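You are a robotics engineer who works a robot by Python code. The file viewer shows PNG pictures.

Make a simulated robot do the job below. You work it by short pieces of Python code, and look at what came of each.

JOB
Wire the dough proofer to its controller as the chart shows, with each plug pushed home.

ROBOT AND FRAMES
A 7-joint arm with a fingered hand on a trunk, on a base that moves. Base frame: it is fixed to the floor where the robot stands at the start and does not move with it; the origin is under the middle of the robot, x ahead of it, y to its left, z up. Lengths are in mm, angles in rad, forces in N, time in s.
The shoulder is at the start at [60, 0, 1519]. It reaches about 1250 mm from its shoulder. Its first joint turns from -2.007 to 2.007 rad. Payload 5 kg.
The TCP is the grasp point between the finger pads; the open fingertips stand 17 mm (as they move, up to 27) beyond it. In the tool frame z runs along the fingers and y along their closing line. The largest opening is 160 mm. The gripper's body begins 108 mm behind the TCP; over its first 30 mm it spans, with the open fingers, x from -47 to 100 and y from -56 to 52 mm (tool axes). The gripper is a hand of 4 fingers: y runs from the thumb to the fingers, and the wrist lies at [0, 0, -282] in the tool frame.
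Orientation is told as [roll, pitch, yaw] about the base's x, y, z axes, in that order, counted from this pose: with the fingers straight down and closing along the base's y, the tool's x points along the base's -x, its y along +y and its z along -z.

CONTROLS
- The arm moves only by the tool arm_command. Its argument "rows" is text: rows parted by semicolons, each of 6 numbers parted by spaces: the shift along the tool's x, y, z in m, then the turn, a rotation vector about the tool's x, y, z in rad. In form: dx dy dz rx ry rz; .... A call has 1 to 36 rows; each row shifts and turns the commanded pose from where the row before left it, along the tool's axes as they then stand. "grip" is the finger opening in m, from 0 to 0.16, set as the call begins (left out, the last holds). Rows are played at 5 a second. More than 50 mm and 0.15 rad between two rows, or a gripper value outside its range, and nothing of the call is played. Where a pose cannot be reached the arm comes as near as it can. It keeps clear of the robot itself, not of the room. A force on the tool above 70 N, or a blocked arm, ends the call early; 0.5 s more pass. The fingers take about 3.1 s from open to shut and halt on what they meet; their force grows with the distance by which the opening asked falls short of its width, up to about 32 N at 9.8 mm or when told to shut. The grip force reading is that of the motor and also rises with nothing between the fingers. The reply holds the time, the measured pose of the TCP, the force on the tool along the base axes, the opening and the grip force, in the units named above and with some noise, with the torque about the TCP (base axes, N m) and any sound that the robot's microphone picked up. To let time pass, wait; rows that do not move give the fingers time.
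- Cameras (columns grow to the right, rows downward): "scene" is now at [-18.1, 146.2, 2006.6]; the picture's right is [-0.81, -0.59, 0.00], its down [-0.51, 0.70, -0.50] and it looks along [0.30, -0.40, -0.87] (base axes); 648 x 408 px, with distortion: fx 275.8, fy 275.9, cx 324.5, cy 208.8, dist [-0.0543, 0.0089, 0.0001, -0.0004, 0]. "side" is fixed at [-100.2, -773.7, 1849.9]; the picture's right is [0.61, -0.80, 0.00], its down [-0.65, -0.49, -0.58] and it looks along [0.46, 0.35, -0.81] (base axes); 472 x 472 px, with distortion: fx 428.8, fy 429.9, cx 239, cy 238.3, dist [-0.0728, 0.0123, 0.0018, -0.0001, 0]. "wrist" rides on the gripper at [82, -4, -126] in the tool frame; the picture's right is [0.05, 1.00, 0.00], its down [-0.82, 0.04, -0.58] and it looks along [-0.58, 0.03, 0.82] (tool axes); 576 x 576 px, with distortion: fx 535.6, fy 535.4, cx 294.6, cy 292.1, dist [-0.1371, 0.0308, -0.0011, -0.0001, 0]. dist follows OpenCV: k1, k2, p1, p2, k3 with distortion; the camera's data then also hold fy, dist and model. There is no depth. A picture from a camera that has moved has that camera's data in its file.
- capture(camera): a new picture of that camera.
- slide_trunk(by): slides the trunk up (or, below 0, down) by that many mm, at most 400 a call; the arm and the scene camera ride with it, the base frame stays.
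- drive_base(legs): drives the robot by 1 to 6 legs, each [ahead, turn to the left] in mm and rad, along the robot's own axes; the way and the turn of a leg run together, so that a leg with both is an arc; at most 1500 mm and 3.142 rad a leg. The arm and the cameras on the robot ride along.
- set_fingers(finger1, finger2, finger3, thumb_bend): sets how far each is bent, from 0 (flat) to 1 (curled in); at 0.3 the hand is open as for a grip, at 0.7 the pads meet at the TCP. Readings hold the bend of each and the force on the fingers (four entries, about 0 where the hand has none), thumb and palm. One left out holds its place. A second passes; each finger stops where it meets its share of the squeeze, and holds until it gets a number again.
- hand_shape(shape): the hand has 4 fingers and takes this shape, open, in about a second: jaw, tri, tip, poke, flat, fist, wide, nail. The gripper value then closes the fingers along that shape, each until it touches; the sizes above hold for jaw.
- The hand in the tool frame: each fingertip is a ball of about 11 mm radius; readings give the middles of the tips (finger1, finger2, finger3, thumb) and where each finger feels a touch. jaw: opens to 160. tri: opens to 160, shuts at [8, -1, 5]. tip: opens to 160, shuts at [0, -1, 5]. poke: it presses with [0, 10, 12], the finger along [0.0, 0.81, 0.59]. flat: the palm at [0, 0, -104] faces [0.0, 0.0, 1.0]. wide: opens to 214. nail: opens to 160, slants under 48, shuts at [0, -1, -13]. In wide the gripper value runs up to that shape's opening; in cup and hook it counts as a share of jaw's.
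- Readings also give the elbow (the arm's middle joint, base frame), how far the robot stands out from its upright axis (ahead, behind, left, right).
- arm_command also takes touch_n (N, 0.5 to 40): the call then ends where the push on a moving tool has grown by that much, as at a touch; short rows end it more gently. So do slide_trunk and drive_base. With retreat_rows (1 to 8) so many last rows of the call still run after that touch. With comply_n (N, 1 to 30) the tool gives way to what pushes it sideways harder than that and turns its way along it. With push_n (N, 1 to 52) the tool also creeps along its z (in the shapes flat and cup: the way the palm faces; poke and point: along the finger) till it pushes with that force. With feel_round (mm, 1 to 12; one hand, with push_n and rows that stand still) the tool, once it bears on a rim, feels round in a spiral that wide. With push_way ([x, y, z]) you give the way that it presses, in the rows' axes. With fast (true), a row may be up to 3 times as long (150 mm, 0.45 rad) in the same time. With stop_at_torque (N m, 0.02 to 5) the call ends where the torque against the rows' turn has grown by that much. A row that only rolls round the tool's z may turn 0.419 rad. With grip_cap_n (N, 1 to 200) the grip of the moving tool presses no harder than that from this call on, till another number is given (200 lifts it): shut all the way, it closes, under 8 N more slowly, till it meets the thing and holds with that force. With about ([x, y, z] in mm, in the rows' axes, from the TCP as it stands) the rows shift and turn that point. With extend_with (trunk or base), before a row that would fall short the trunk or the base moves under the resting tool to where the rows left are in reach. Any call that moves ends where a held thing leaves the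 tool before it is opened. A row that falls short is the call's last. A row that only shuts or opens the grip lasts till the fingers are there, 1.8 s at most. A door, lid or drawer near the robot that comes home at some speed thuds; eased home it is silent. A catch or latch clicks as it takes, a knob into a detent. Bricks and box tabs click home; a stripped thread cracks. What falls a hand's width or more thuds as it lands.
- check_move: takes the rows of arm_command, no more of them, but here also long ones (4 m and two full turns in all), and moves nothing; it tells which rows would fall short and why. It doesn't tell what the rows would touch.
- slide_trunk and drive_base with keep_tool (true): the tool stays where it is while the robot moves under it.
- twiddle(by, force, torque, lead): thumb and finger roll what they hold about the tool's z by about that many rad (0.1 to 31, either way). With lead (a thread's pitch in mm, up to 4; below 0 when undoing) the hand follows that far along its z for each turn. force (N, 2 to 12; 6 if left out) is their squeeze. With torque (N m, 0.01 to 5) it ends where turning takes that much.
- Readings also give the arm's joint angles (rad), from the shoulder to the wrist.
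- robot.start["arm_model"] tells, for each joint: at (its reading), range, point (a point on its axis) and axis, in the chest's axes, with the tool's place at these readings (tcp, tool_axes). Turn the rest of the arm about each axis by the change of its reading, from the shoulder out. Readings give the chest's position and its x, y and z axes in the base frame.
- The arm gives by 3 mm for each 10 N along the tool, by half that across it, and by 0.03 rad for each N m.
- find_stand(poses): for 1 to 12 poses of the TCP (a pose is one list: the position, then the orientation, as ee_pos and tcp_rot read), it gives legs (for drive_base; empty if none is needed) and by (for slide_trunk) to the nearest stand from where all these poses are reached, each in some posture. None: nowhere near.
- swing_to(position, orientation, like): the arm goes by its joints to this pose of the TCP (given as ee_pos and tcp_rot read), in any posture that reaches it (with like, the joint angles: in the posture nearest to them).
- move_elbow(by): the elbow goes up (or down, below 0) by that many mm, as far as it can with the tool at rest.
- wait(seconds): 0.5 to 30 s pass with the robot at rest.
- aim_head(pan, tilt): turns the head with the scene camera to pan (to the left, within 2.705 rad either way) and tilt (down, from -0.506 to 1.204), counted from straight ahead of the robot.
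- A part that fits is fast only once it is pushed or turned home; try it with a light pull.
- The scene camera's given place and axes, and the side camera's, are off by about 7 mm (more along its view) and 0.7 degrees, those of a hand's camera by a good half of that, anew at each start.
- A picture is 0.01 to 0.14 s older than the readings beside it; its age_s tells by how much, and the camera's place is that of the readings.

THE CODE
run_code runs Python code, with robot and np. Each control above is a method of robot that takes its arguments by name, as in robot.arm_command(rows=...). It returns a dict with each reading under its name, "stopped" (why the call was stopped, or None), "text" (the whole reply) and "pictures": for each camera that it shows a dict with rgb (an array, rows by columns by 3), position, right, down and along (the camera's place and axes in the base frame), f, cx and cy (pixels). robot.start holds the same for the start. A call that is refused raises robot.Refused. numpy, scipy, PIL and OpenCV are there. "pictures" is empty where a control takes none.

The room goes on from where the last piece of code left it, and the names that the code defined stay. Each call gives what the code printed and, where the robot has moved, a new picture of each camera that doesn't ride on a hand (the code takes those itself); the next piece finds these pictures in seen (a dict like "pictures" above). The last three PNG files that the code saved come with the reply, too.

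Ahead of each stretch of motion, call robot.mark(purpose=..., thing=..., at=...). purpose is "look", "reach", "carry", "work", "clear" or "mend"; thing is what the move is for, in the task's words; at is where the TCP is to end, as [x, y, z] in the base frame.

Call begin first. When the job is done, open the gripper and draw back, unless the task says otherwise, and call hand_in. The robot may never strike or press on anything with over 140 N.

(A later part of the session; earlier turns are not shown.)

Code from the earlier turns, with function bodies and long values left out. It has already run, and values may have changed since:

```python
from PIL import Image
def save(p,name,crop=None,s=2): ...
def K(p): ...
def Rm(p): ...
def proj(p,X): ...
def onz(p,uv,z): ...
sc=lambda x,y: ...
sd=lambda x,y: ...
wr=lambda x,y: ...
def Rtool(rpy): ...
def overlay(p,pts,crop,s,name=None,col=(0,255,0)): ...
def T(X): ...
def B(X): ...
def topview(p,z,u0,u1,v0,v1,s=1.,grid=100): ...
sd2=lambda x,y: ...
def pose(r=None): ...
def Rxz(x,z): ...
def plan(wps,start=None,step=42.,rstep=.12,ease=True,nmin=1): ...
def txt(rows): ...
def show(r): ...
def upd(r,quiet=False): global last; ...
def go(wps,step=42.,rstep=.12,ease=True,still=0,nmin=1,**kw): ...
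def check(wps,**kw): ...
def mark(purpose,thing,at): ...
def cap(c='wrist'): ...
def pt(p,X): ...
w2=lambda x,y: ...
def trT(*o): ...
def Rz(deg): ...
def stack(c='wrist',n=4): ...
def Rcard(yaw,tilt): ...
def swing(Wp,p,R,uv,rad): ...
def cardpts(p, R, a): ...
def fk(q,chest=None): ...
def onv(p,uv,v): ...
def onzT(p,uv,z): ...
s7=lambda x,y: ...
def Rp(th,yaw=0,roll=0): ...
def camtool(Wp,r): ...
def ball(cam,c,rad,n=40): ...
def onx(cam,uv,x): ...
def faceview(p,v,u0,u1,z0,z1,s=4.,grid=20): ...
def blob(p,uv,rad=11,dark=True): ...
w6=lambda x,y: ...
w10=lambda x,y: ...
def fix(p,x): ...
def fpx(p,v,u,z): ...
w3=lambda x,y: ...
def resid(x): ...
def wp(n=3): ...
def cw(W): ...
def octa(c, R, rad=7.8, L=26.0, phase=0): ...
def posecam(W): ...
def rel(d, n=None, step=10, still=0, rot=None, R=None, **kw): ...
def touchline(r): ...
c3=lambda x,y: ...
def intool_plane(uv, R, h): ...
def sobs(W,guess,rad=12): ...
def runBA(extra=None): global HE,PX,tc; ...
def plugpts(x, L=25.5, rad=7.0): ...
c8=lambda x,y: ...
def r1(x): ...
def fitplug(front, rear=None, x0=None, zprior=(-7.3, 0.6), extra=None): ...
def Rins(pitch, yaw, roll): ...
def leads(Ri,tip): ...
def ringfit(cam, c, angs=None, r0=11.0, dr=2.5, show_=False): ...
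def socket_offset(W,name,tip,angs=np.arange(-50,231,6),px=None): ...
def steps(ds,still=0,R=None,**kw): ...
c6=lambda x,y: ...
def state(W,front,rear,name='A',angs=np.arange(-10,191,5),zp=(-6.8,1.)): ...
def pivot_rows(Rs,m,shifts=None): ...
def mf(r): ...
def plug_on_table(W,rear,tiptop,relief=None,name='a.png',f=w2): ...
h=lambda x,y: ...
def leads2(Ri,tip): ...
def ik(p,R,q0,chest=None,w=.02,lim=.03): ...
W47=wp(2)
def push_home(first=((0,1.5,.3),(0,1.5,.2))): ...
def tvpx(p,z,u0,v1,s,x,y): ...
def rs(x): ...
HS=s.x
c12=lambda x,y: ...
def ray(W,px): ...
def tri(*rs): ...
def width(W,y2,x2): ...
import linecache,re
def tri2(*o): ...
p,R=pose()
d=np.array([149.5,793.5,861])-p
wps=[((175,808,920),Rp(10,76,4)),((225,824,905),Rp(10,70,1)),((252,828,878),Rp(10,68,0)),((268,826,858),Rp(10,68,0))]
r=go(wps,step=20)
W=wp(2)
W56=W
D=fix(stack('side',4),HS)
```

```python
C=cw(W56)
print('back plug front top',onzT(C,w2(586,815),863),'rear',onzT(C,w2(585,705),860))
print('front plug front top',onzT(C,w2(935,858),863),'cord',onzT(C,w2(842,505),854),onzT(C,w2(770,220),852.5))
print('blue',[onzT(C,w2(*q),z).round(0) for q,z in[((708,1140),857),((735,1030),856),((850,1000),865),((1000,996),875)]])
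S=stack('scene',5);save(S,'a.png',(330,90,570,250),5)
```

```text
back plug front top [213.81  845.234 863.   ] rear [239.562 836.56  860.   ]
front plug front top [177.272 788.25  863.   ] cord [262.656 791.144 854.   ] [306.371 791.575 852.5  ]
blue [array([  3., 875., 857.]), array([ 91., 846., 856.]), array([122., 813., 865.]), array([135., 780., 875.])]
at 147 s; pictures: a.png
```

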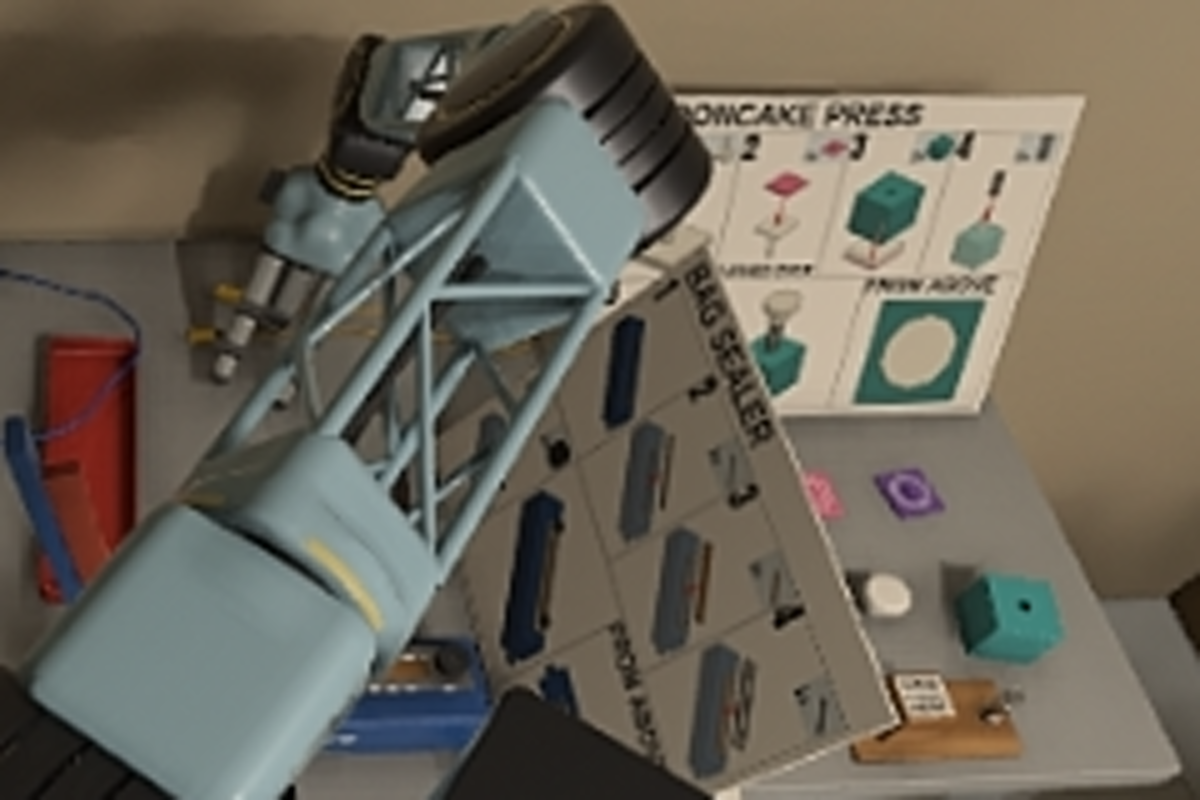

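```python
Rn=Rp(20,6,4)
wps=[((262,826,895),Rp(10,66,0)),((130,840,925),Rp(14,40,2)),((25,876,912),Rp(19,12,4)),((0,892,886),Rn)]
check(wps)
def handpts(p,R,tips=None):
    P={'f1':(30,125,-15,11),'f3':(-30,125,-15,11),'f3b':(-30,85,-56,11),'f3m':(-30,35,-103,12),'f2':(0,21,-12,11),'th':(0,-24,-14,11),'thk':(0,-72,-45,16),'palmL':(-47,52,-112,0),'palmR':(-47,-56,-112,0),'palm2':(-50,-56,-167,0),'wrist':(0,0,-282,70)}
    return {k:(np.array(p)+R@np.array(v[:3])).round(0).tolist()+[v[3]] for k,v in P.items()}
for p,R in wps[1:]+[((0,897,852),Rn),((0,846,852),Rp(20,0,4))]:print(handpts(p,R))
```

```text
12 every row is in reach
fingertips at the last pose, as now bent (base frame): [[620.0, -590.0, 896.0], [561.0, -689.0, 897.0], [658.0, -632.0, 914.0], [546.0, -702.0, 897.0]]
{'f1': [56.0, 735.0, 937.0, 11], 'f3': [19.0, 780.0, 951.0, 11], 'f3b': [57.0, 799.0, 990.0, 11], 'f3m': [103.0, 823.0, 1033.0, 12], 'f2': [116.0, 825.0, 937.0, 11], 'th': [151.0, 853.0, 938.0, 11], 'thk': [193.0, 879.0, 966.0, 16], 'palmL': [82.0, 823.0, 1047.0, 0], 'palmR': [164.0, 893.0, 1043.0, 0], 'palm2': [172.0, 886.0, 1097.0, 0], 'wrist': [181.0, 794.0, 1198.0, 70]}
{'f1': [-90.0, 818.0, 925.0, 11], 'f3': [-100.0, 873.0, 945.0, 11], 'f3b': [-56.0, 869.0, 980.0, 11], 'f3m': [-1.0, 865.0, 1021.0, 12], 'f2': [6.0, 868.0, 925.0, 11], 'th': [50.0, 877.0, 924.0, 11], 'thk': [101.0, 877.0, 949.0, 16], 'palmL': [-19.0, 875.0, 1037.0, 0], 'palmR': [86.0, 897.0, 1029.0, 0], 'palm2': [93.0, 883.0, 1082.0, 0], 'wrist': [62.0, 790.0, 1178.0, 70]}
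{'f1': [-120.0, 846.0, 899.0, 11], 'f3': [-125.0, 902.0, 919.0, 11], 'f3b': [-81.0, 893.0, 955.0, 11], 'f3m': [-27.0, 882.0, 995.0, 12], 'f2': [-20.0, 886.0, 899.0, 11], 'th': [25.0, 890.0, 897.0, 11], 'thk': [76.0, 885.0, 923.0, 16], 'palmL': [-44.0, 893.0, 1011.0, 0], 'palmR': [63.0, 905.0, 1003.0, 0], 'palm2': [69.0, 889.0, 1056.0, 0], 'wrist': [28.0, 798.0, 1150.0, 70]}
{'f1': [-120.0, 851.0, 865.0, 11], 'f3': [-125.0, 907.0, 885.0, 11], 'f3b': [-81.0, 898.0, 921.0, 11], 'f3m': [-27.0, 887.0, 961.0, 12], 'f2': [-20.0, 891.0, 865.0, 11], 'th': [25.0, 895.0, 863.0, 11], 'thk': [76.0, 890.0, 889.0, 16], 'palmL': [-44.0, 898.0, 977.0, 0], 'palmR': [63.0, 910.0, 969.0, 0], 'palm2': [69.0, 894.0, 1022.0, 0], 'wrist': [28.0, 803.0, 1116.0, 70]}
{'f1': [-124.0, 813.0, 865.0, 11], 'f3': [-123.0, 869.0, 885.0, 11], 'f3b': [-80.0, 855.0, 921.0, 11], 'f3m': [-27.0, 839.0, 961.0, 12], 'f2': [-20.0, 842.0, 865.0, 11], 'th': [25.0, 841.0, 863.0, 11], 'thk': [75.0, 831.0, 889.0, 16], 'palmL': [-43.0, 852.0, 977.0, 0], 'palmR': [64.0, 852.0, 969.0, 0], 'palm2': [68.0, 836.0, 1022.0, 0], 'wrist': [18.0, 750.0, 1116.0, 70]}
at 147 s; pictures: scene, side
```

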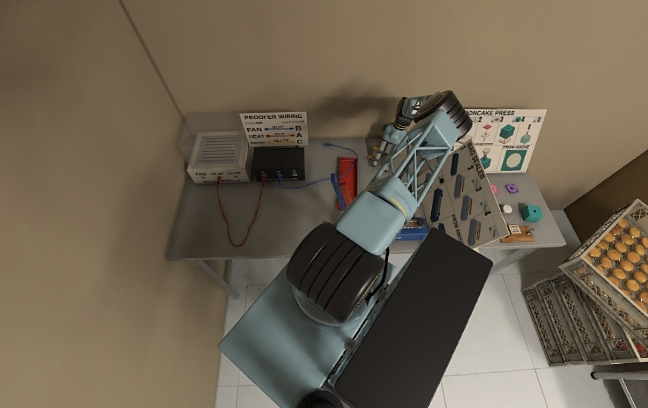

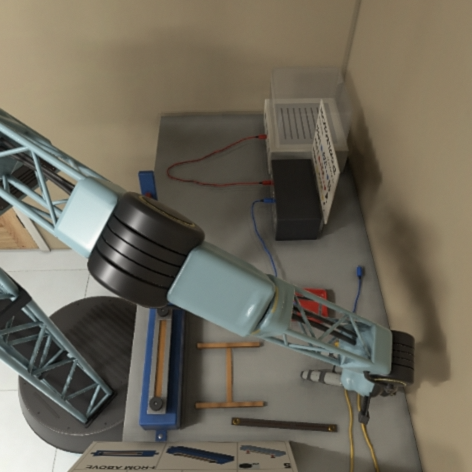

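```python
mark('clear','yellow plug',(262,826,895))
steps([],still=2,grip=0.022)
mark('mend','blue plug, too near the wall to pinch',(0,901,852))
wps=[((264,826,892),Rp(10,66,0)),((130,840,925),Rp(14,40,2)),((25,878,912),Rp(19,13,4)),((0,896,884),Rp(20,7,4))]
r=go(wps,step=36,still=1)
W=wp(3);W57=W;save(W,'a.png',None,2);print(r['fingertips'])
D=fix(stack('side',4),HS);Image.fromarray(topview(D,857,-150,480,560,940,2)).save('b.png')
```

```text
t 148.1 stop None | pos [268.  825.6 856.6] x [ 0.912 -0.373 -0.172] z [-0.161  0.061 -0.985] | F [-0.3  0.4  0. ] M [ 0.03  0.02 -0.03] | gap 21.2 0.0 ff [0.0, 0.0, 0.0, 0.0, 0.1, 0.0] | q [1.599, 1.52, 0.613, 0.939, -0.611, 0.848, -2.962] elbow [ 259.  437. 1401.]
t 151.2 stop None | pos [ -1.  896.6 884.3] x [ 0.089 -0.935 -0.342] z [-0.113  0.332 -0.937] | F [-0.1  0.7  0.7] M [-0.   -0.02  0.01] | gap 21.7 0.1 ff [0.0, 0.0, 0.1, 0.0, 0.0, 0.1] | q [1.164, 1.304, 0.271, 1.309, -0.307, 0.241, -1.632] elbow [  71.  518. 1509.]
[[30.0, 124.8, -15.0], [-0.7, 22.4, -11.3], [-29.9, 125.6, -14.6], [-0.2, -24.2, -14.5]]
at 151 s; pictures: scene, side, a.png, b.png
```

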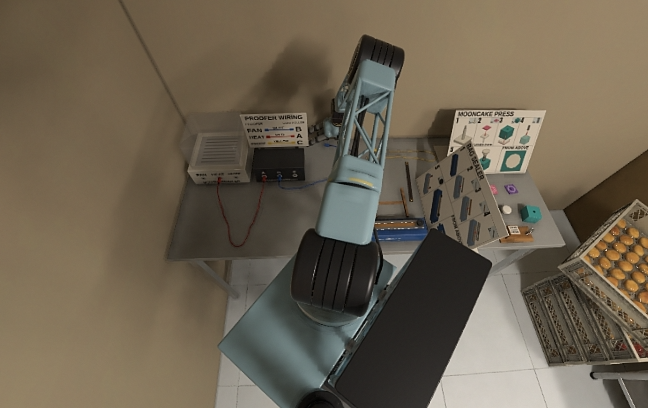

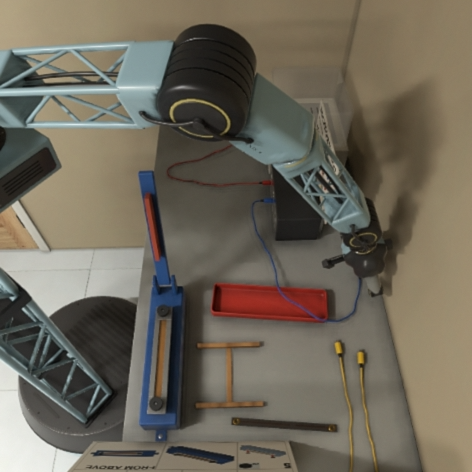

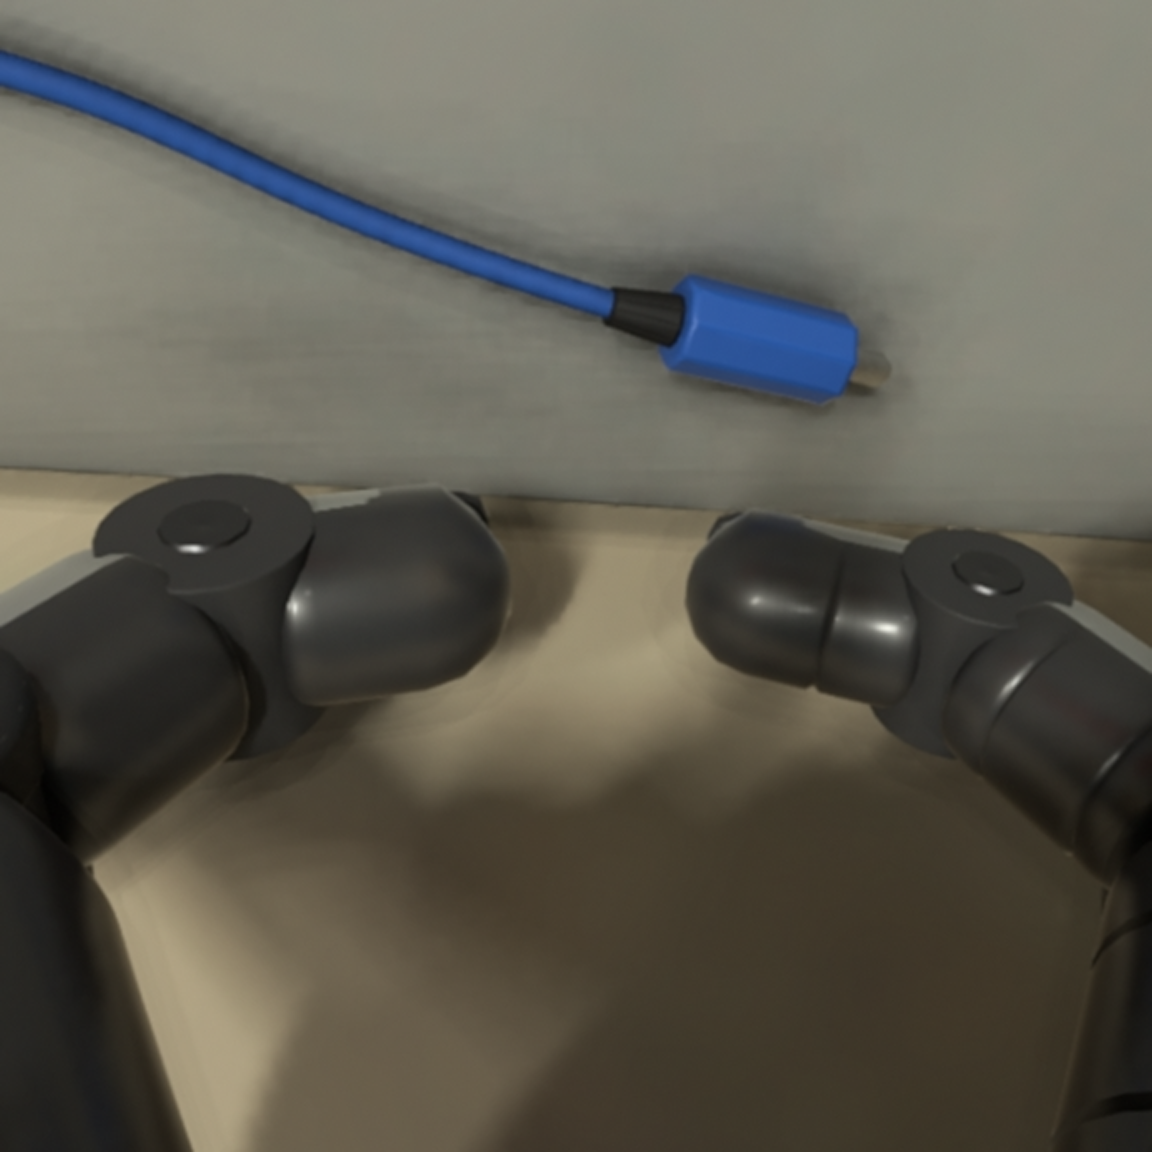

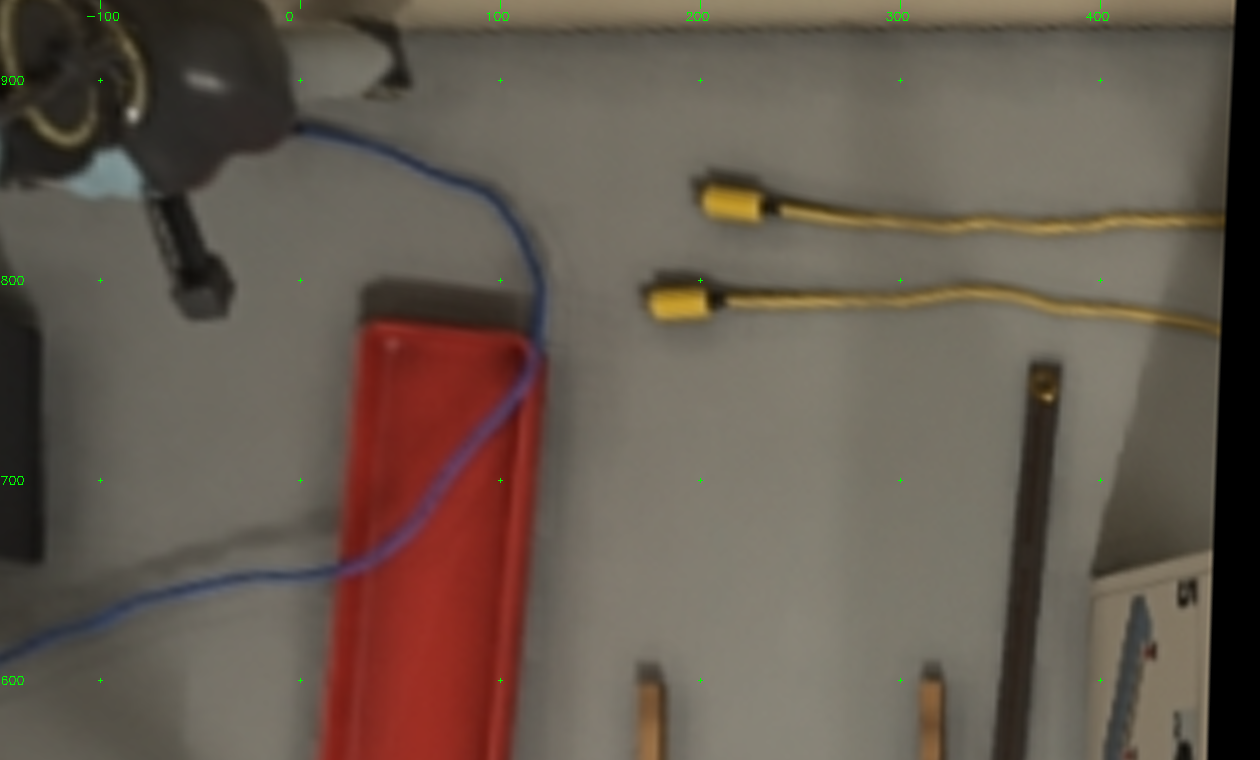

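```python
C=cw(W57)
print('rear',onzT(C,w2(682,325),857),'tip',onzT(C,w2(888,371),857),'relief',onzT(C,w2(610,305),857))
print('edge',onzT(C,w2(600,503),850),onzT(C,w2(1120,538),850),onzT(C,w2(40,468),850))
print('cord',onzT(C,w2(400,232),853),onzT(C,w2(100,100),852.5))
```

```text
rear [-11.001 877.358 857.   ] tip [-44.826 882.022 857.   ] relief [ -0.098 875.059 857.   ]
edge [ -9.027 926.789 850.   ] [-118.821  926.457  850.   ] [ 88.493 926.371 850.   ]
cord [ 29.122 869.321 853.   ] [ 65.652 853.882 852.5  ]
at 151 s; pictures: none, as the robot has not moved
```

```python
p,R=pose();d=np.array([0,903.5,852.5])-p
r=steps([(d[0]*.5,d[1]*.5,-8),(d[0]*.5,d[1]*.5,-8),(0,0,-8),(0,0,d[2]+24+3),(0,0,-3)],touch_n=3)
print(r['fingertips'])
if not r['stopped']:
    mark('mend','blue plug, drawn forward from the wall',(0,846,852.5))
    r=go([((0,846,852.5),Rp(20,2,4))],step=9,touch_n=5,still=1)
W=wp(3);W58=W;save(W,'a.png',None,2)
```

```text
t 153.1 stop None | pos [  0.6 902.5 853. ] x [ 0.093 -0.935 -0.343] z [-0.115  0.332 -0.936] | F [-0.7  1.1 -0.8] M [ 0.    0.   -0.03] | gap 21.7 0.1 ff [0.0, 0.1, 0.0, 0.1, 0.0, 0.0] | q [1.161, 1.368, 0.274, 1.243, -0.316, 0.243, -1.639] elbow [  74.  520. 1478.]
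[[30.0, 124.8, -15.0], [-0.7, 22.4, -11.3], [-29.9, 125.6, -14.6], [-0.2, -24.2, -14.5]]
t 156.0 stop None | pos [ -0.1 846.3 852.5] x [ 0.013 -0.94  -0.34 ] z [-0.074  0.338 -0.938] | F [ 0.5 -0.3 -0.3] M [-0.01 -0.   -0.03] | gap 21.8 0.1 ff [0.0, 0.0, 0.1, 0.1, 0.1, 0.1] | q [1.105, 1.285, 0.166, 1.45, -0.267, 0.086, -1.52] elbow [  51.  521. 1519.]
at 156 s; pictures: scene, side, a.png
```

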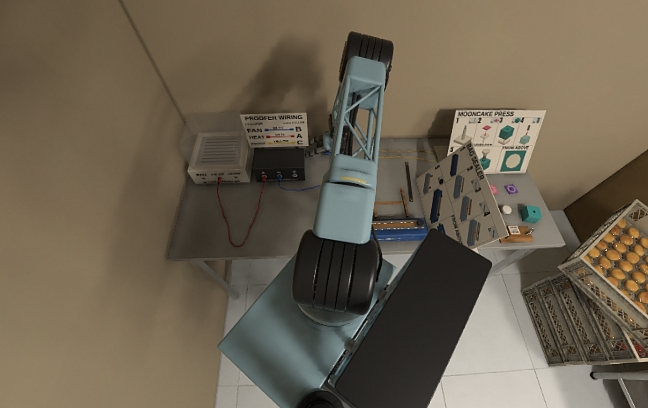

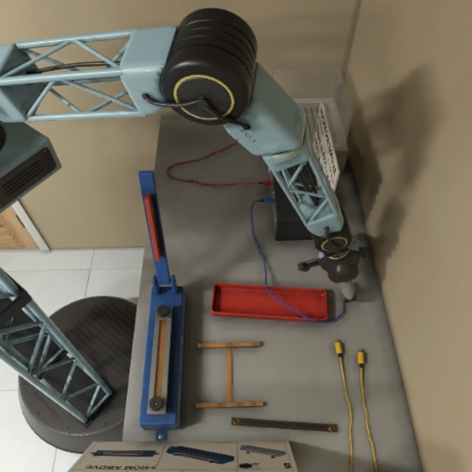

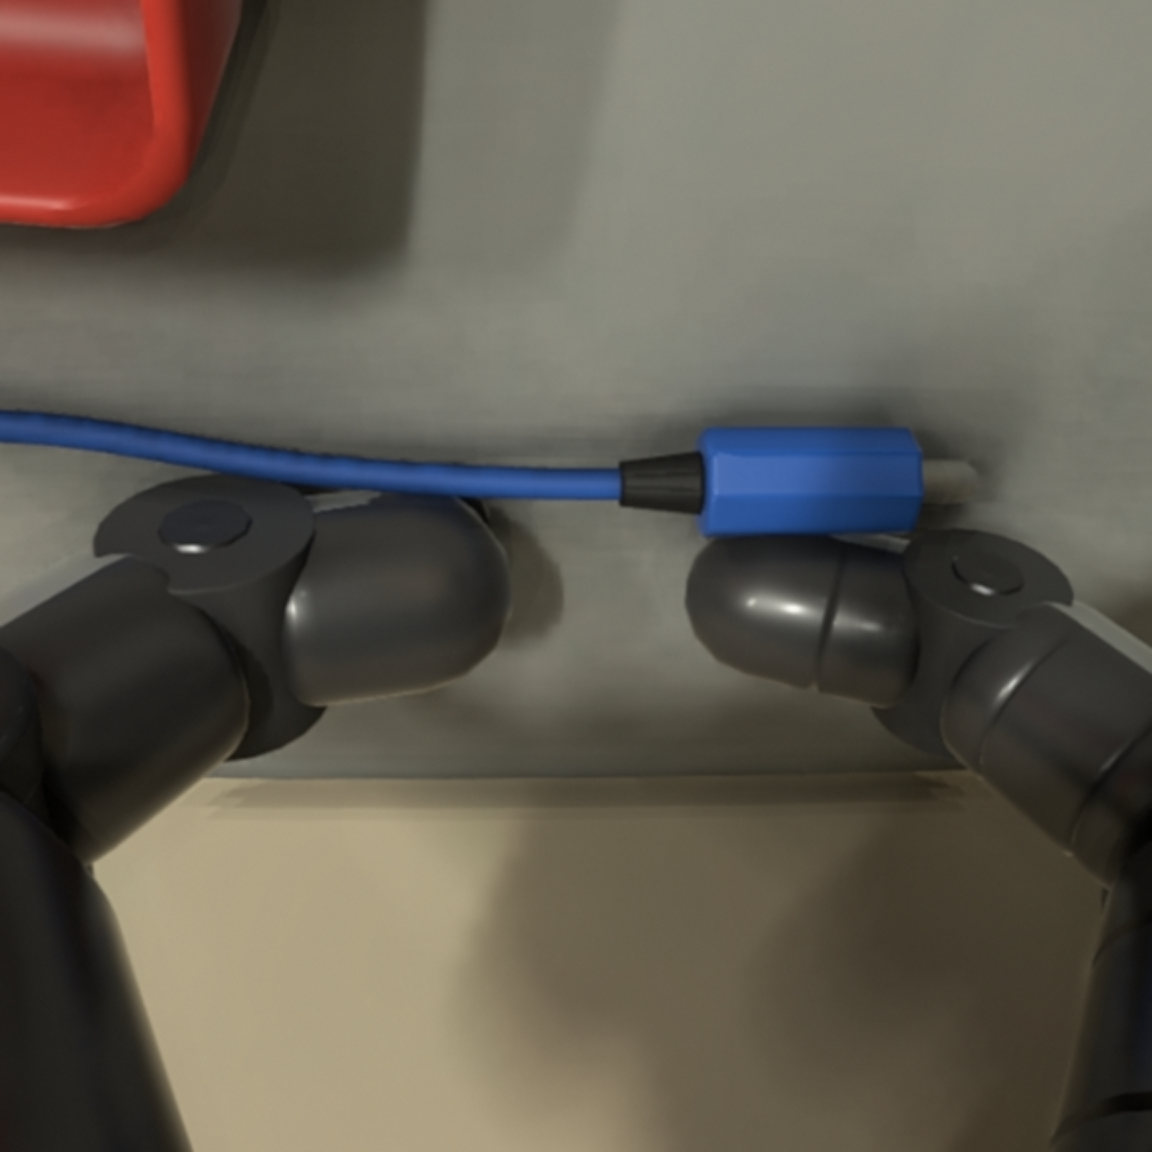

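```python
C=cw(W58)
a=onzT(C,w2(703,482),857);b=onzT(C,w2(975,482),857);c=onzT(C,w2(622,484),857)
print(a,b,c,np.linalg.norm(b-a),np.degrees(np.arctan2(-(b-c)[0],(b-c)[1])))
print('cord',onzT(C,w2(400,477),853),onzT(C,w2(20,427),852.5))
for y in(80,86,92):
    check([((6,846,880),Rp(18,8,4)),((12,835,900),Rp(12,45,2)),((-15,828,890),Rp(10,y,0)),((-18,828,850),Rp(10,y,0))])
    q,e,er,pts=ik(np.array([-18,828,850.]),Rp(10,y,0),np.array([1.3,1.4,.6,1.2,-.6,.6,-2.8]));print(y,q.round(2),round(e,1),round(er,3),pts[3])
```

```text
[-10.125 825.98  857.   ] [-45.315 824.72  857.   ] [ -0.18  826.654 857.   ] 35.21235000799546 92.45333569797816
cord [ 27.052 830.731 853.   ] [ 72.121 822.758 852.5  ]
15 every row is in reach
fingertips at the last pose, as now bent (base frame): [[444.0, -540.0, 860.0], [519.0, -616.0, 861.0], [496.0, -512.0, 870.0], [541.0, -657.0, 864.0]]
80 [ 1.29  1.42  0.53  1.22 -0.61  0.64 -2.76] 0.0 0.0 [ 127.348  506.597 1454.263]
16 every row is in reach
fingertips at the last pose, as now bent (base frame): [[434.0, -549.0, 860.0], [517.0, -617.0, 861.0], [483.0, -516.0, 870.0], [543.0, -655.0, 864.0]]
86 [ 1.3   1.44  0.56  1.2  -0.63  0.68 -2.86] 0.0 0.0 [ 130.81   505.779 1447.635]
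17 every row is in reach
fingertips at the last pose, as now bent (base frame): [[426.0, -560.0, 860.0], [516.0, -619.0, 861.0], [471.0, -522.0, 870.0], [545.0, -654.0, 864.0]]
92 [ 1.31  1.45  0.58  1.18 -0.65  0.72 -2.96] 0.0 0.0 [ 132.983  505.32  1441.309]
at 156 s; pictures: scene, side
```

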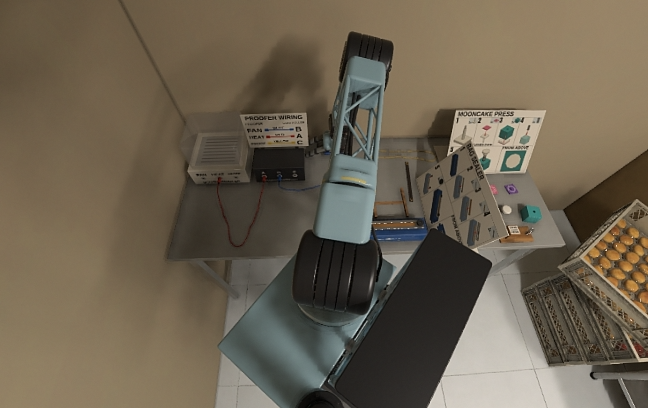

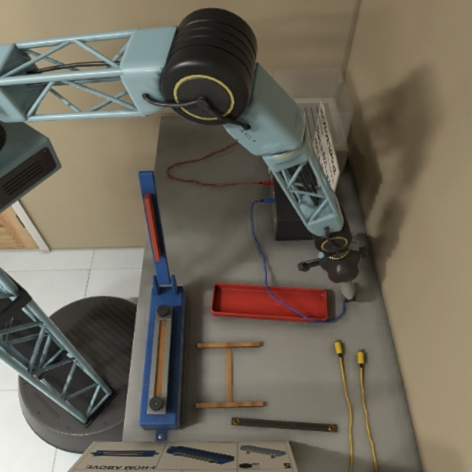

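```python
mark('reach','second blue plug',(-16,827,850))
wps=[((3,851,866),Rp(20,2,4)),((12,848,890),Rp(17,14,3)),((13,836,900),Rp(12,50,1)),((-6,829,892),Rp(10,80,0)),((-12,828,880),Rp(10,87,0))]
r=go(wps,step=30,still=1)
W=wp(3);W59=W;save(W,'a.png',None,2);print(r['fingertips'])
```

```text
t 159.8 stop None | pos [-14.6 828.4 880.9] x [ 0.983 -0.059 -0.174] z [-0.174  0.01  -0.985] | F [-0.8 -0.2  0.3] M [ 0.01 -0.01  0.01] | gap 21.8 0.1 ff [0.0, 0.0, 0.0, 0.0, 0.0, 0.0] | q [1.361, 1.415, 0.651, 1.236, -0.749, 0.737, -2.8] elbow [ 157.  492. 1460.]
[[30.0, 124.8, -15.0], [-0.7, 22.4, -11.3], [-29.9, 125.6, -14.6], [-0.2, -24.2, -14.5]]
at 160 s; pictures: scene, side, a.png
```

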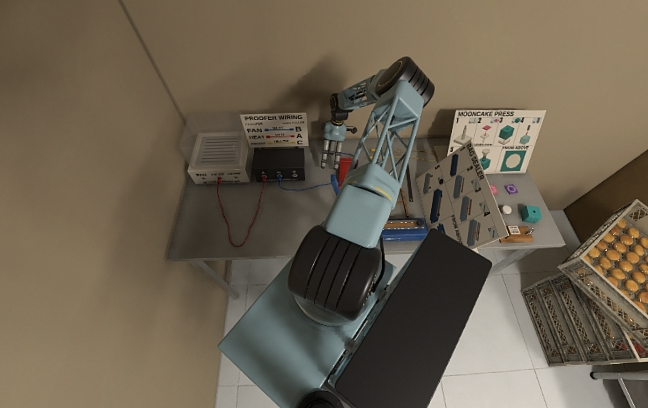

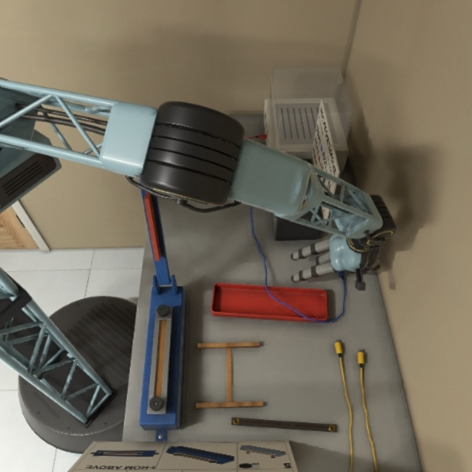

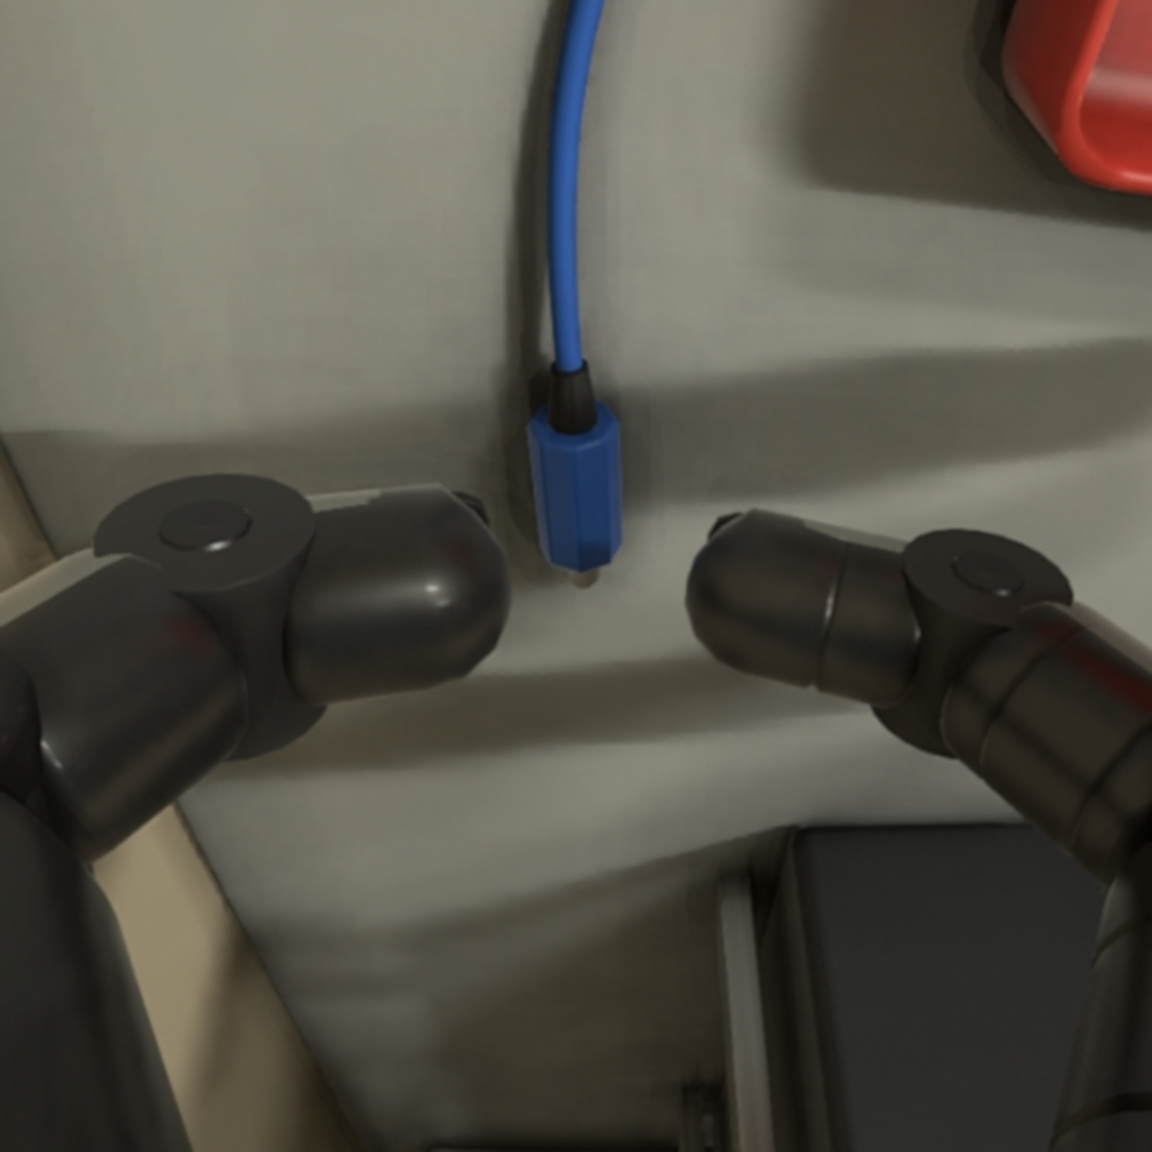

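```python
a,hd=plug_on_table(W59,(574,420),(586,587),(569,367))
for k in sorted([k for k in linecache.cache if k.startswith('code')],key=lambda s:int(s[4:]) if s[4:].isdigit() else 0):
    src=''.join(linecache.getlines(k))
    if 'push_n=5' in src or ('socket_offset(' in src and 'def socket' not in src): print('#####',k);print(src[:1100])
```

```text
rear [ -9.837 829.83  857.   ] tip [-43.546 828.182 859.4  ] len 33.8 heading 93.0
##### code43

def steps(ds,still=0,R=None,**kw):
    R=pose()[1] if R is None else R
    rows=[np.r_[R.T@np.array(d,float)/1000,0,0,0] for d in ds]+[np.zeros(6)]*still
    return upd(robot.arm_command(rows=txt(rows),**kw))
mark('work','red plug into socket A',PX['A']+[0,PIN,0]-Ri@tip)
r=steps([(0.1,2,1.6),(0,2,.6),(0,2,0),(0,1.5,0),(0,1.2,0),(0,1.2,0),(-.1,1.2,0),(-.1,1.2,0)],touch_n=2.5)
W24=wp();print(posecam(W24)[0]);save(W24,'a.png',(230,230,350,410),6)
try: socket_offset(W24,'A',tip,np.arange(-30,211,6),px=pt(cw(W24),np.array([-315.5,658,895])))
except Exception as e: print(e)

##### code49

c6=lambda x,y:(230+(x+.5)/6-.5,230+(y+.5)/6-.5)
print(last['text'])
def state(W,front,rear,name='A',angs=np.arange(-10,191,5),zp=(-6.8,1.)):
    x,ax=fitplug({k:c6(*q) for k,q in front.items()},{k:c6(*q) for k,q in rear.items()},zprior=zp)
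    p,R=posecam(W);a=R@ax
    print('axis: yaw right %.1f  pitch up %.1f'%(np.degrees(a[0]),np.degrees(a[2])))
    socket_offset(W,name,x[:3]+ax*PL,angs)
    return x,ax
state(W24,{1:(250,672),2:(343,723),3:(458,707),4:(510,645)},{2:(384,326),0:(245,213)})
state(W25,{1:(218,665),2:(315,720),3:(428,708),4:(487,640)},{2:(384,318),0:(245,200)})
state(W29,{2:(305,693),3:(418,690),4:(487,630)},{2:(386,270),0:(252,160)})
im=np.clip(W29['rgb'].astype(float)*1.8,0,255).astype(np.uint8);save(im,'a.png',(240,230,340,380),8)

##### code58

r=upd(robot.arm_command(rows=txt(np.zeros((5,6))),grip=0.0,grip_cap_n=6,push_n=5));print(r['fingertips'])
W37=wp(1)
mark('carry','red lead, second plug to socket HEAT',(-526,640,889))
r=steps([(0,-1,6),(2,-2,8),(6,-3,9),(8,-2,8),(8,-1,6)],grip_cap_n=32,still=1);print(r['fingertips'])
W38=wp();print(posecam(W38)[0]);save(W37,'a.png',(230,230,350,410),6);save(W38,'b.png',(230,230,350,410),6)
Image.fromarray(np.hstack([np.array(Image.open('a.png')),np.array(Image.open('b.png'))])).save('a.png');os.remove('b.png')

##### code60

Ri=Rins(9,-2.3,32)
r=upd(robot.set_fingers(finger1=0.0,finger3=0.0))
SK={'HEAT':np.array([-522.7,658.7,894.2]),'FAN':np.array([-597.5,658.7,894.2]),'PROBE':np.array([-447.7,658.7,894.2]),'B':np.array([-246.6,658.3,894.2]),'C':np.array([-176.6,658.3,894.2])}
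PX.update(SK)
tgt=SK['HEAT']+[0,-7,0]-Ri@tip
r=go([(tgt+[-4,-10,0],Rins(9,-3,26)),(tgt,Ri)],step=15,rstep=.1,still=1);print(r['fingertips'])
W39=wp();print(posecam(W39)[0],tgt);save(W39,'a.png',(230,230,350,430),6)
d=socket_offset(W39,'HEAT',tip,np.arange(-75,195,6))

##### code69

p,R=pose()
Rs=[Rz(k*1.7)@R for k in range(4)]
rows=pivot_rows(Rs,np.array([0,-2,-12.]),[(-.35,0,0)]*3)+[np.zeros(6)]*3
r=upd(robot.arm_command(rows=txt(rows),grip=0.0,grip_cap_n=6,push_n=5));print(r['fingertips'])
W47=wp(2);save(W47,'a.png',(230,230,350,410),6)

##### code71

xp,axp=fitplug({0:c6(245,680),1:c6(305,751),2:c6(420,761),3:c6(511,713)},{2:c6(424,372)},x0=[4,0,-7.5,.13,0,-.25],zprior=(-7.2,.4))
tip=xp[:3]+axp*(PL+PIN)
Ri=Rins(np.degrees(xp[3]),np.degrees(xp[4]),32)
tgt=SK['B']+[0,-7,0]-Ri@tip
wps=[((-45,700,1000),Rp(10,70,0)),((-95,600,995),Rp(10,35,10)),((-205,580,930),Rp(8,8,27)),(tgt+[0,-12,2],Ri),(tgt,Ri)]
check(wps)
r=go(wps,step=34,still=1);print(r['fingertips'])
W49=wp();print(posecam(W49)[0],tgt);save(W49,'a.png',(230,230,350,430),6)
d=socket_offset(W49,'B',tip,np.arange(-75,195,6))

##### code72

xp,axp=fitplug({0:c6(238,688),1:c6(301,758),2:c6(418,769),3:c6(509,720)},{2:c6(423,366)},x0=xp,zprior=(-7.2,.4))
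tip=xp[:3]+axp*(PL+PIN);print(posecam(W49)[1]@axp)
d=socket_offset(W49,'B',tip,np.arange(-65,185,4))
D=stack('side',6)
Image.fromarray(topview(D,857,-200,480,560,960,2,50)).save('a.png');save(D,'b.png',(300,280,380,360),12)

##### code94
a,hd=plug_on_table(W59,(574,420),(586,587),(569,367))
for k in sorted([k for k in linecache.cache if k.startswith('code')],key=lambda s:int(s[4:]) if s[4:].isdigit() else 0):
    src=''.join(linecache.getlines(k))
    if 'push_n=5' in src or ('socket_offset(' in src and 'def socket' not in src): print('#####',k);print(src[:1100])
at 160 s; pictures: a.png
```

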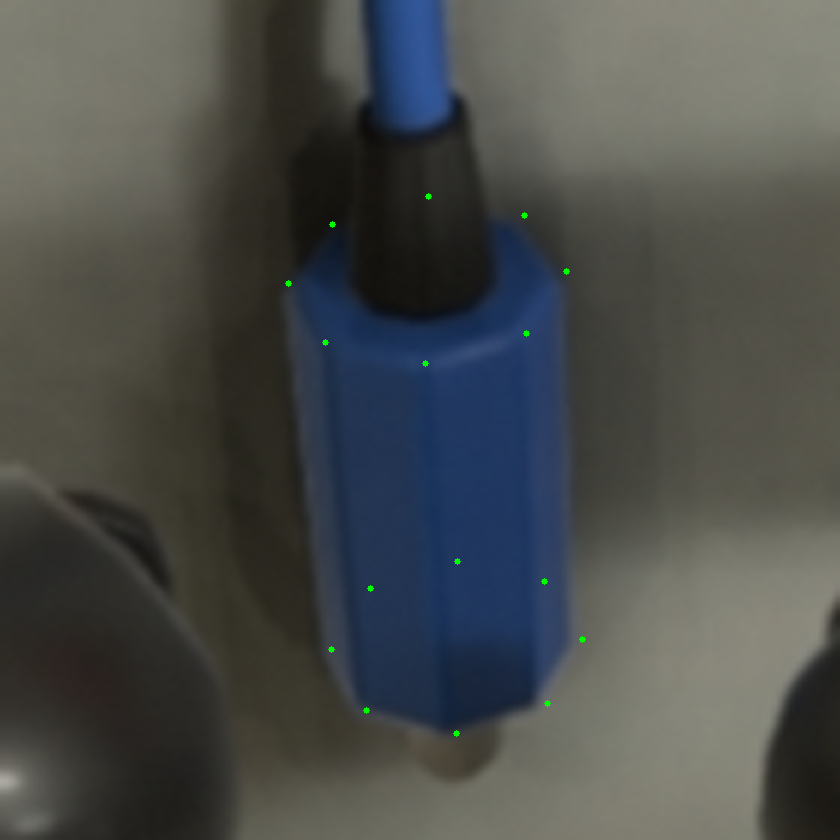

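```python
r=go([((-15.3,828.6,858),Rp(10,90,0))],step=8)
p,R=pose();d=np.array([-15.9,828.6,0])-p
r=steps([(d[0]*.5,d[1]*.5,-3),(d[0]*.5,d[1]*.5,-2.5)]+[(0,0,-1.3)]*4,touch_n=4)
W=wp(2);W60=W;save(W,'a.png',None,2);print(r['fingertips'],posecam(W)[0])
```

```text
t 161.3 stop None | pos [-12.7 826.5 858.6] x [ 0.985  0.001 -0.174] z [-0.174  0.005 -0.985] | F [-0.2  0.1 -0.6] M [-0.03 -0.   -0.07] | gap 21.8 0.1 ff [0.3, 0.1, 0.0, 0.0, 0.0, 0.0] | q [1.358, 1.457, 0.653, 1.203, -0.764, 0.735, -2.866] elbow [ 155.  496. 1439.]
  >> touch: [[39.9, 119.6, -24.8], -, -, -]
t 162.9 stop stopped in row 6: the force on the tool changed by as much as was asked; the commanded pose now lies on the row's line, as far along as the tool got | pos [-16.  829.3 851.3] x [ 0.986  0.004 -0.168] z [-0.168 -0.014 -0.986] | F [ 0.7  0.3 -0.5] M [-0.08 -0.    0.04] | gap 21.9 0.1 ff [0.3, 0.0, 0.0, 0.0, 0.1, 0.0] | q [1.342, 1.477, 0.653, 1.166, -0.759, 0.763, -2.875] elbow [ 144.  502. 1429.]
  >> touch: [[31.8, 122.8, -3.0], -, -, -]
[[30.1, 123.1, -12.1], [-0.7, 22.4, -11.3], [-29.9, 125.6, -14.6], [-0.2, -24.2, -14.5]] [-17.607 829.126 850.354]
at 163 s; pictures: scene, side, a.png
```

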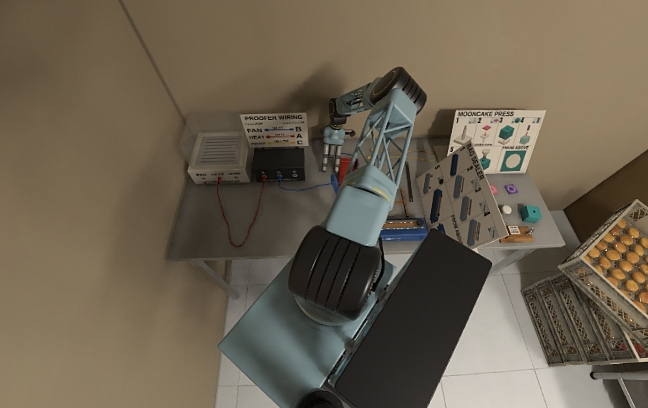

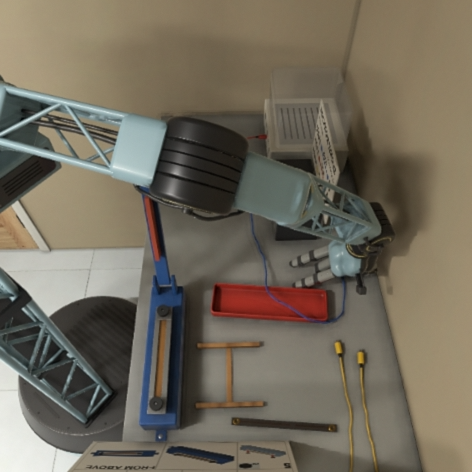

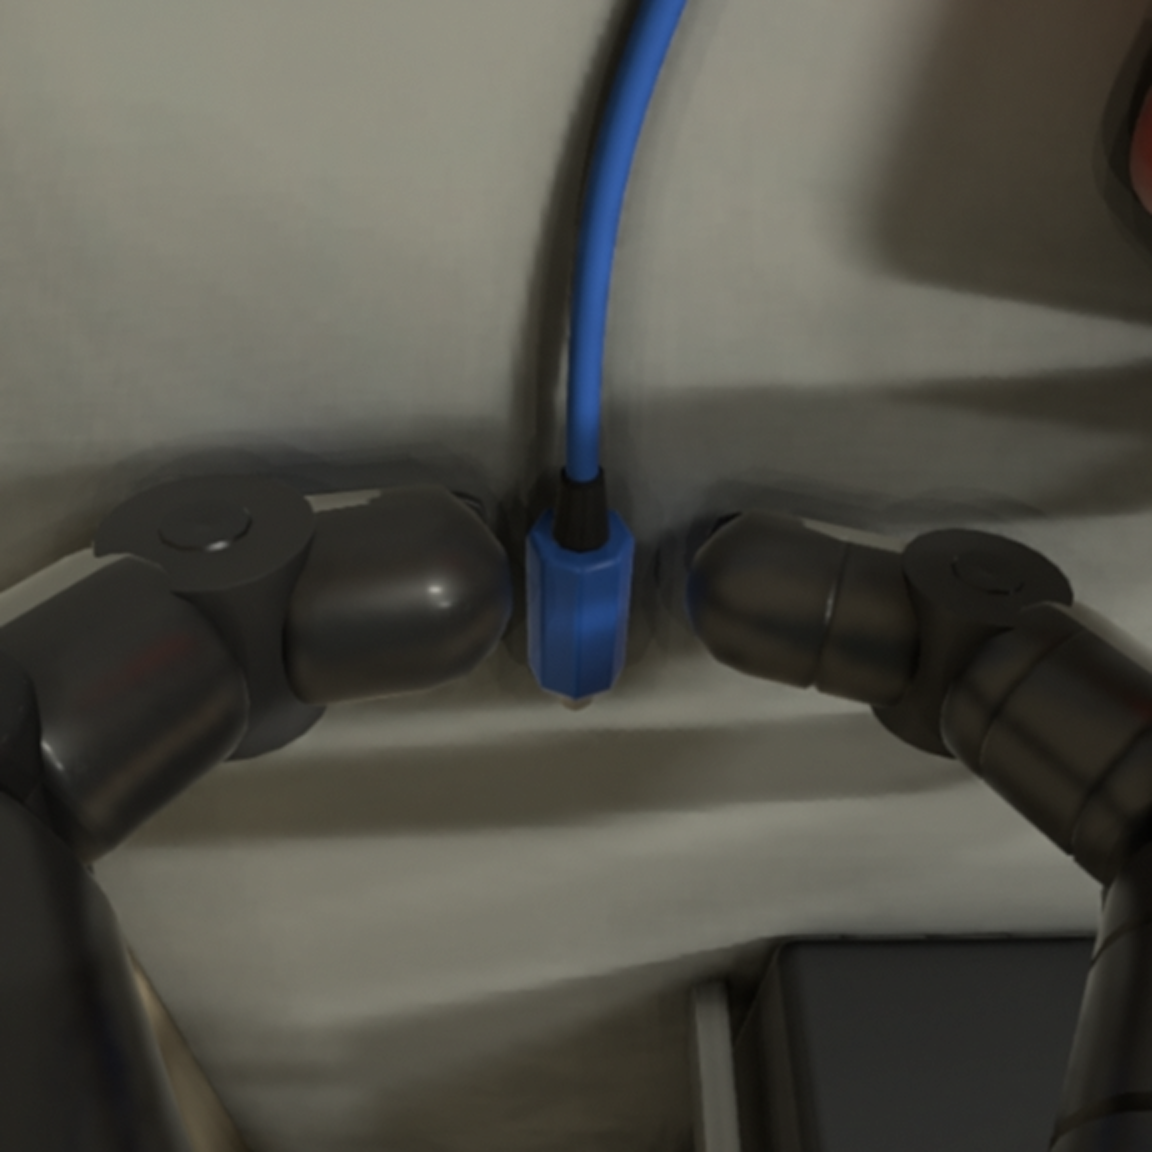

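```python
a,hd=plug_on_table(W60,(581,537),(574,709),(583,472))
p,R=posecam(W60);print('rear in tool',R.T@(a-p))
save(W47,'b.png',(230,230,350,410),6)
```

```text
rear [-10.571 831.147 857.   ] tip [-43.214 830.33  859.4  ] len 32.7 heading 91.6
rear in tool [ 5.847 -1.874 -7.749]
at 163 s; pictures: a.png, b.png
```

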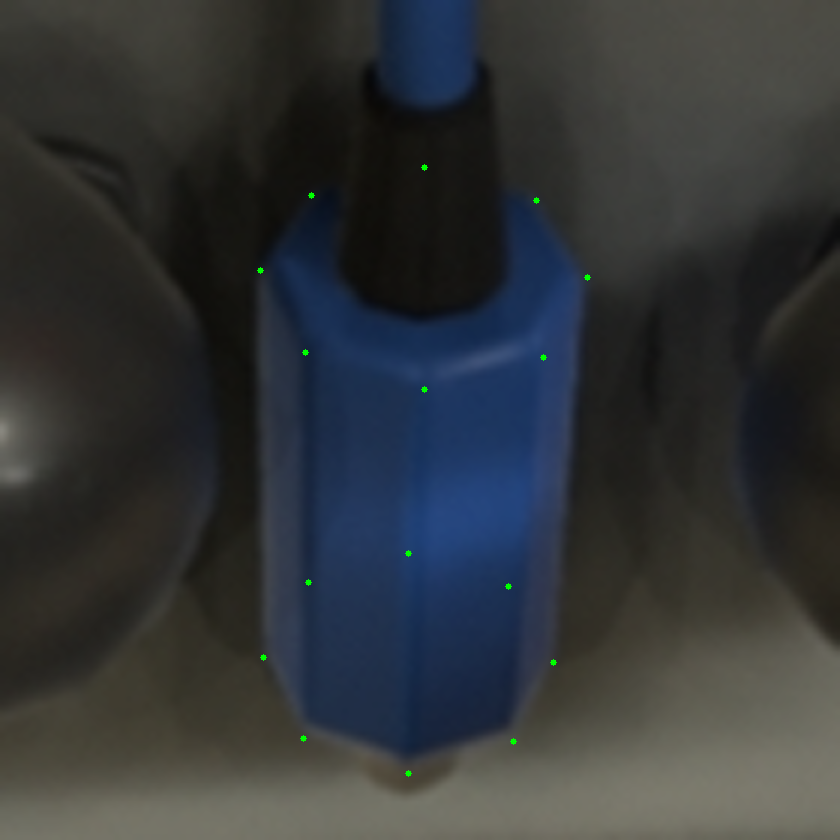

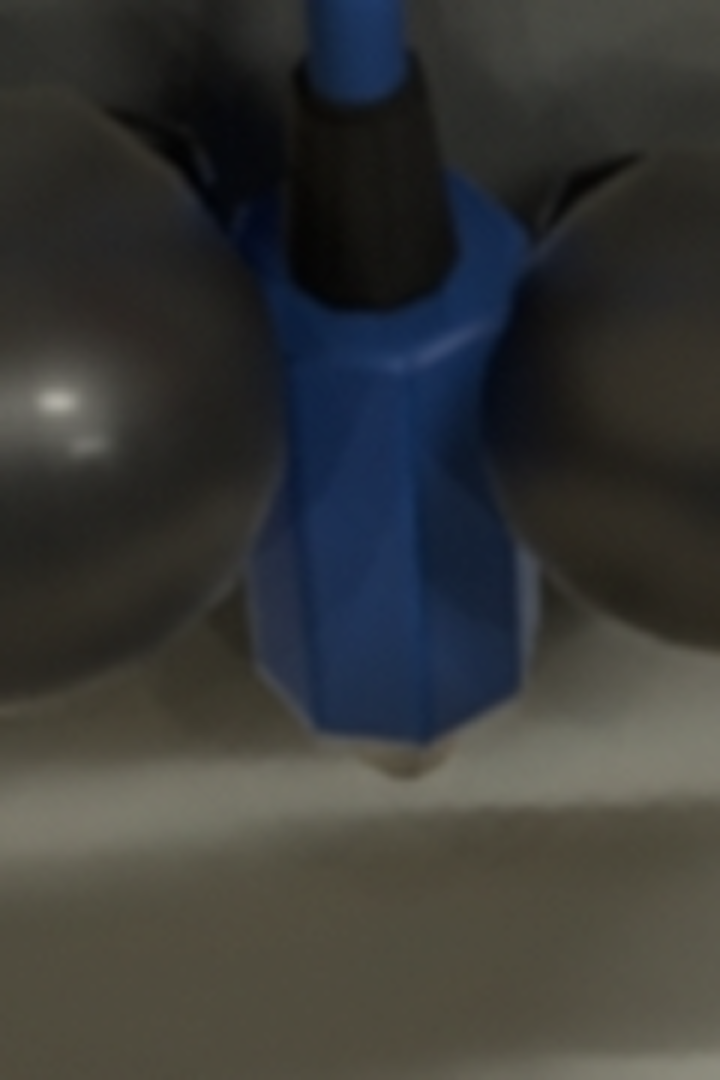

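```python
r=upd(robot.arm_command(rows=txt(np.zeros((5,6))),grip=0.0,grip_cap_n=6,push_n=5));print(r['fingertips'])
W61=wp(1)
mark('carry','blue lead, second plug to socket FAN',(-598,625,889))
r=steps([(-1,0,6),(-3,-1,8),(-4,-2,10),(-3,-3,12),(-2,-4,12)],grip_cap_n=32,still=1);print(r['fingertips'])
W62=wp();print(posecam(W62)[0]);save(W61,'a.png',(230,230,350,410),6);save(W62,'b.png',(230,230,350,410),6)
```

```text
t 165.2 stop None | pos [-17.  829.  851.5] x [ 0.986  0.004 -0.168] z [-0.168 -0.021 -0.986] | F [ 0.6 -2.4  6.3] M [-0.71 -0.04  0.02] | gap 7.3 6.3 ff [4.2, 4.4, 2.5, 0.1, 4.3, 0.0] | q [1.34, 1.478, 0.654, 1.159, -0.756, 0.777, -2.878] elbow [ 145.  499. 1430.]
  >> touch: [[31.9, 117.9, -0.3], [-1.0, 5.1, -8.7], [-28.4, 104.0, 9.1], [0.6, -8.1, -10.0]]
[[29.8, 117.4, -8.6], [0.4, 12.7, -11.8], [-30.0, 103.9, -0.2], [-0.3, -18.0, -13.7]]
t 166.8 stop None | pos [-29.3 818.9 895.9] x [ 0.985  0.007 -0.172] z [-0.172  0.002 -0.985] | F [-0.5  0.4  0. ] M [-0.02  0.03  0.01] | gap 4.1 31.9 ff [0.1, 25.9, 0.0, 0.0, 25.9, 0.0] | q [1.354, 1.381, 0.654, 1.286, -0.754, 0.731, -2.822] elbow [ 147.  495. 1476.]
  >> touch: [-, [-3.4, 5.1, -5.8], -, [-2.0, -7.8, -6.6]]
[[29.5, 99.3, 3.2], [0.2, 11.0, -11.8], [-29.6, 95.0, 4.4], [0.8, -16.8, -14.7]]
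[-30.844 817.97  895.829]
at 167 s; pictures: scene, side, a.png, b.png
```

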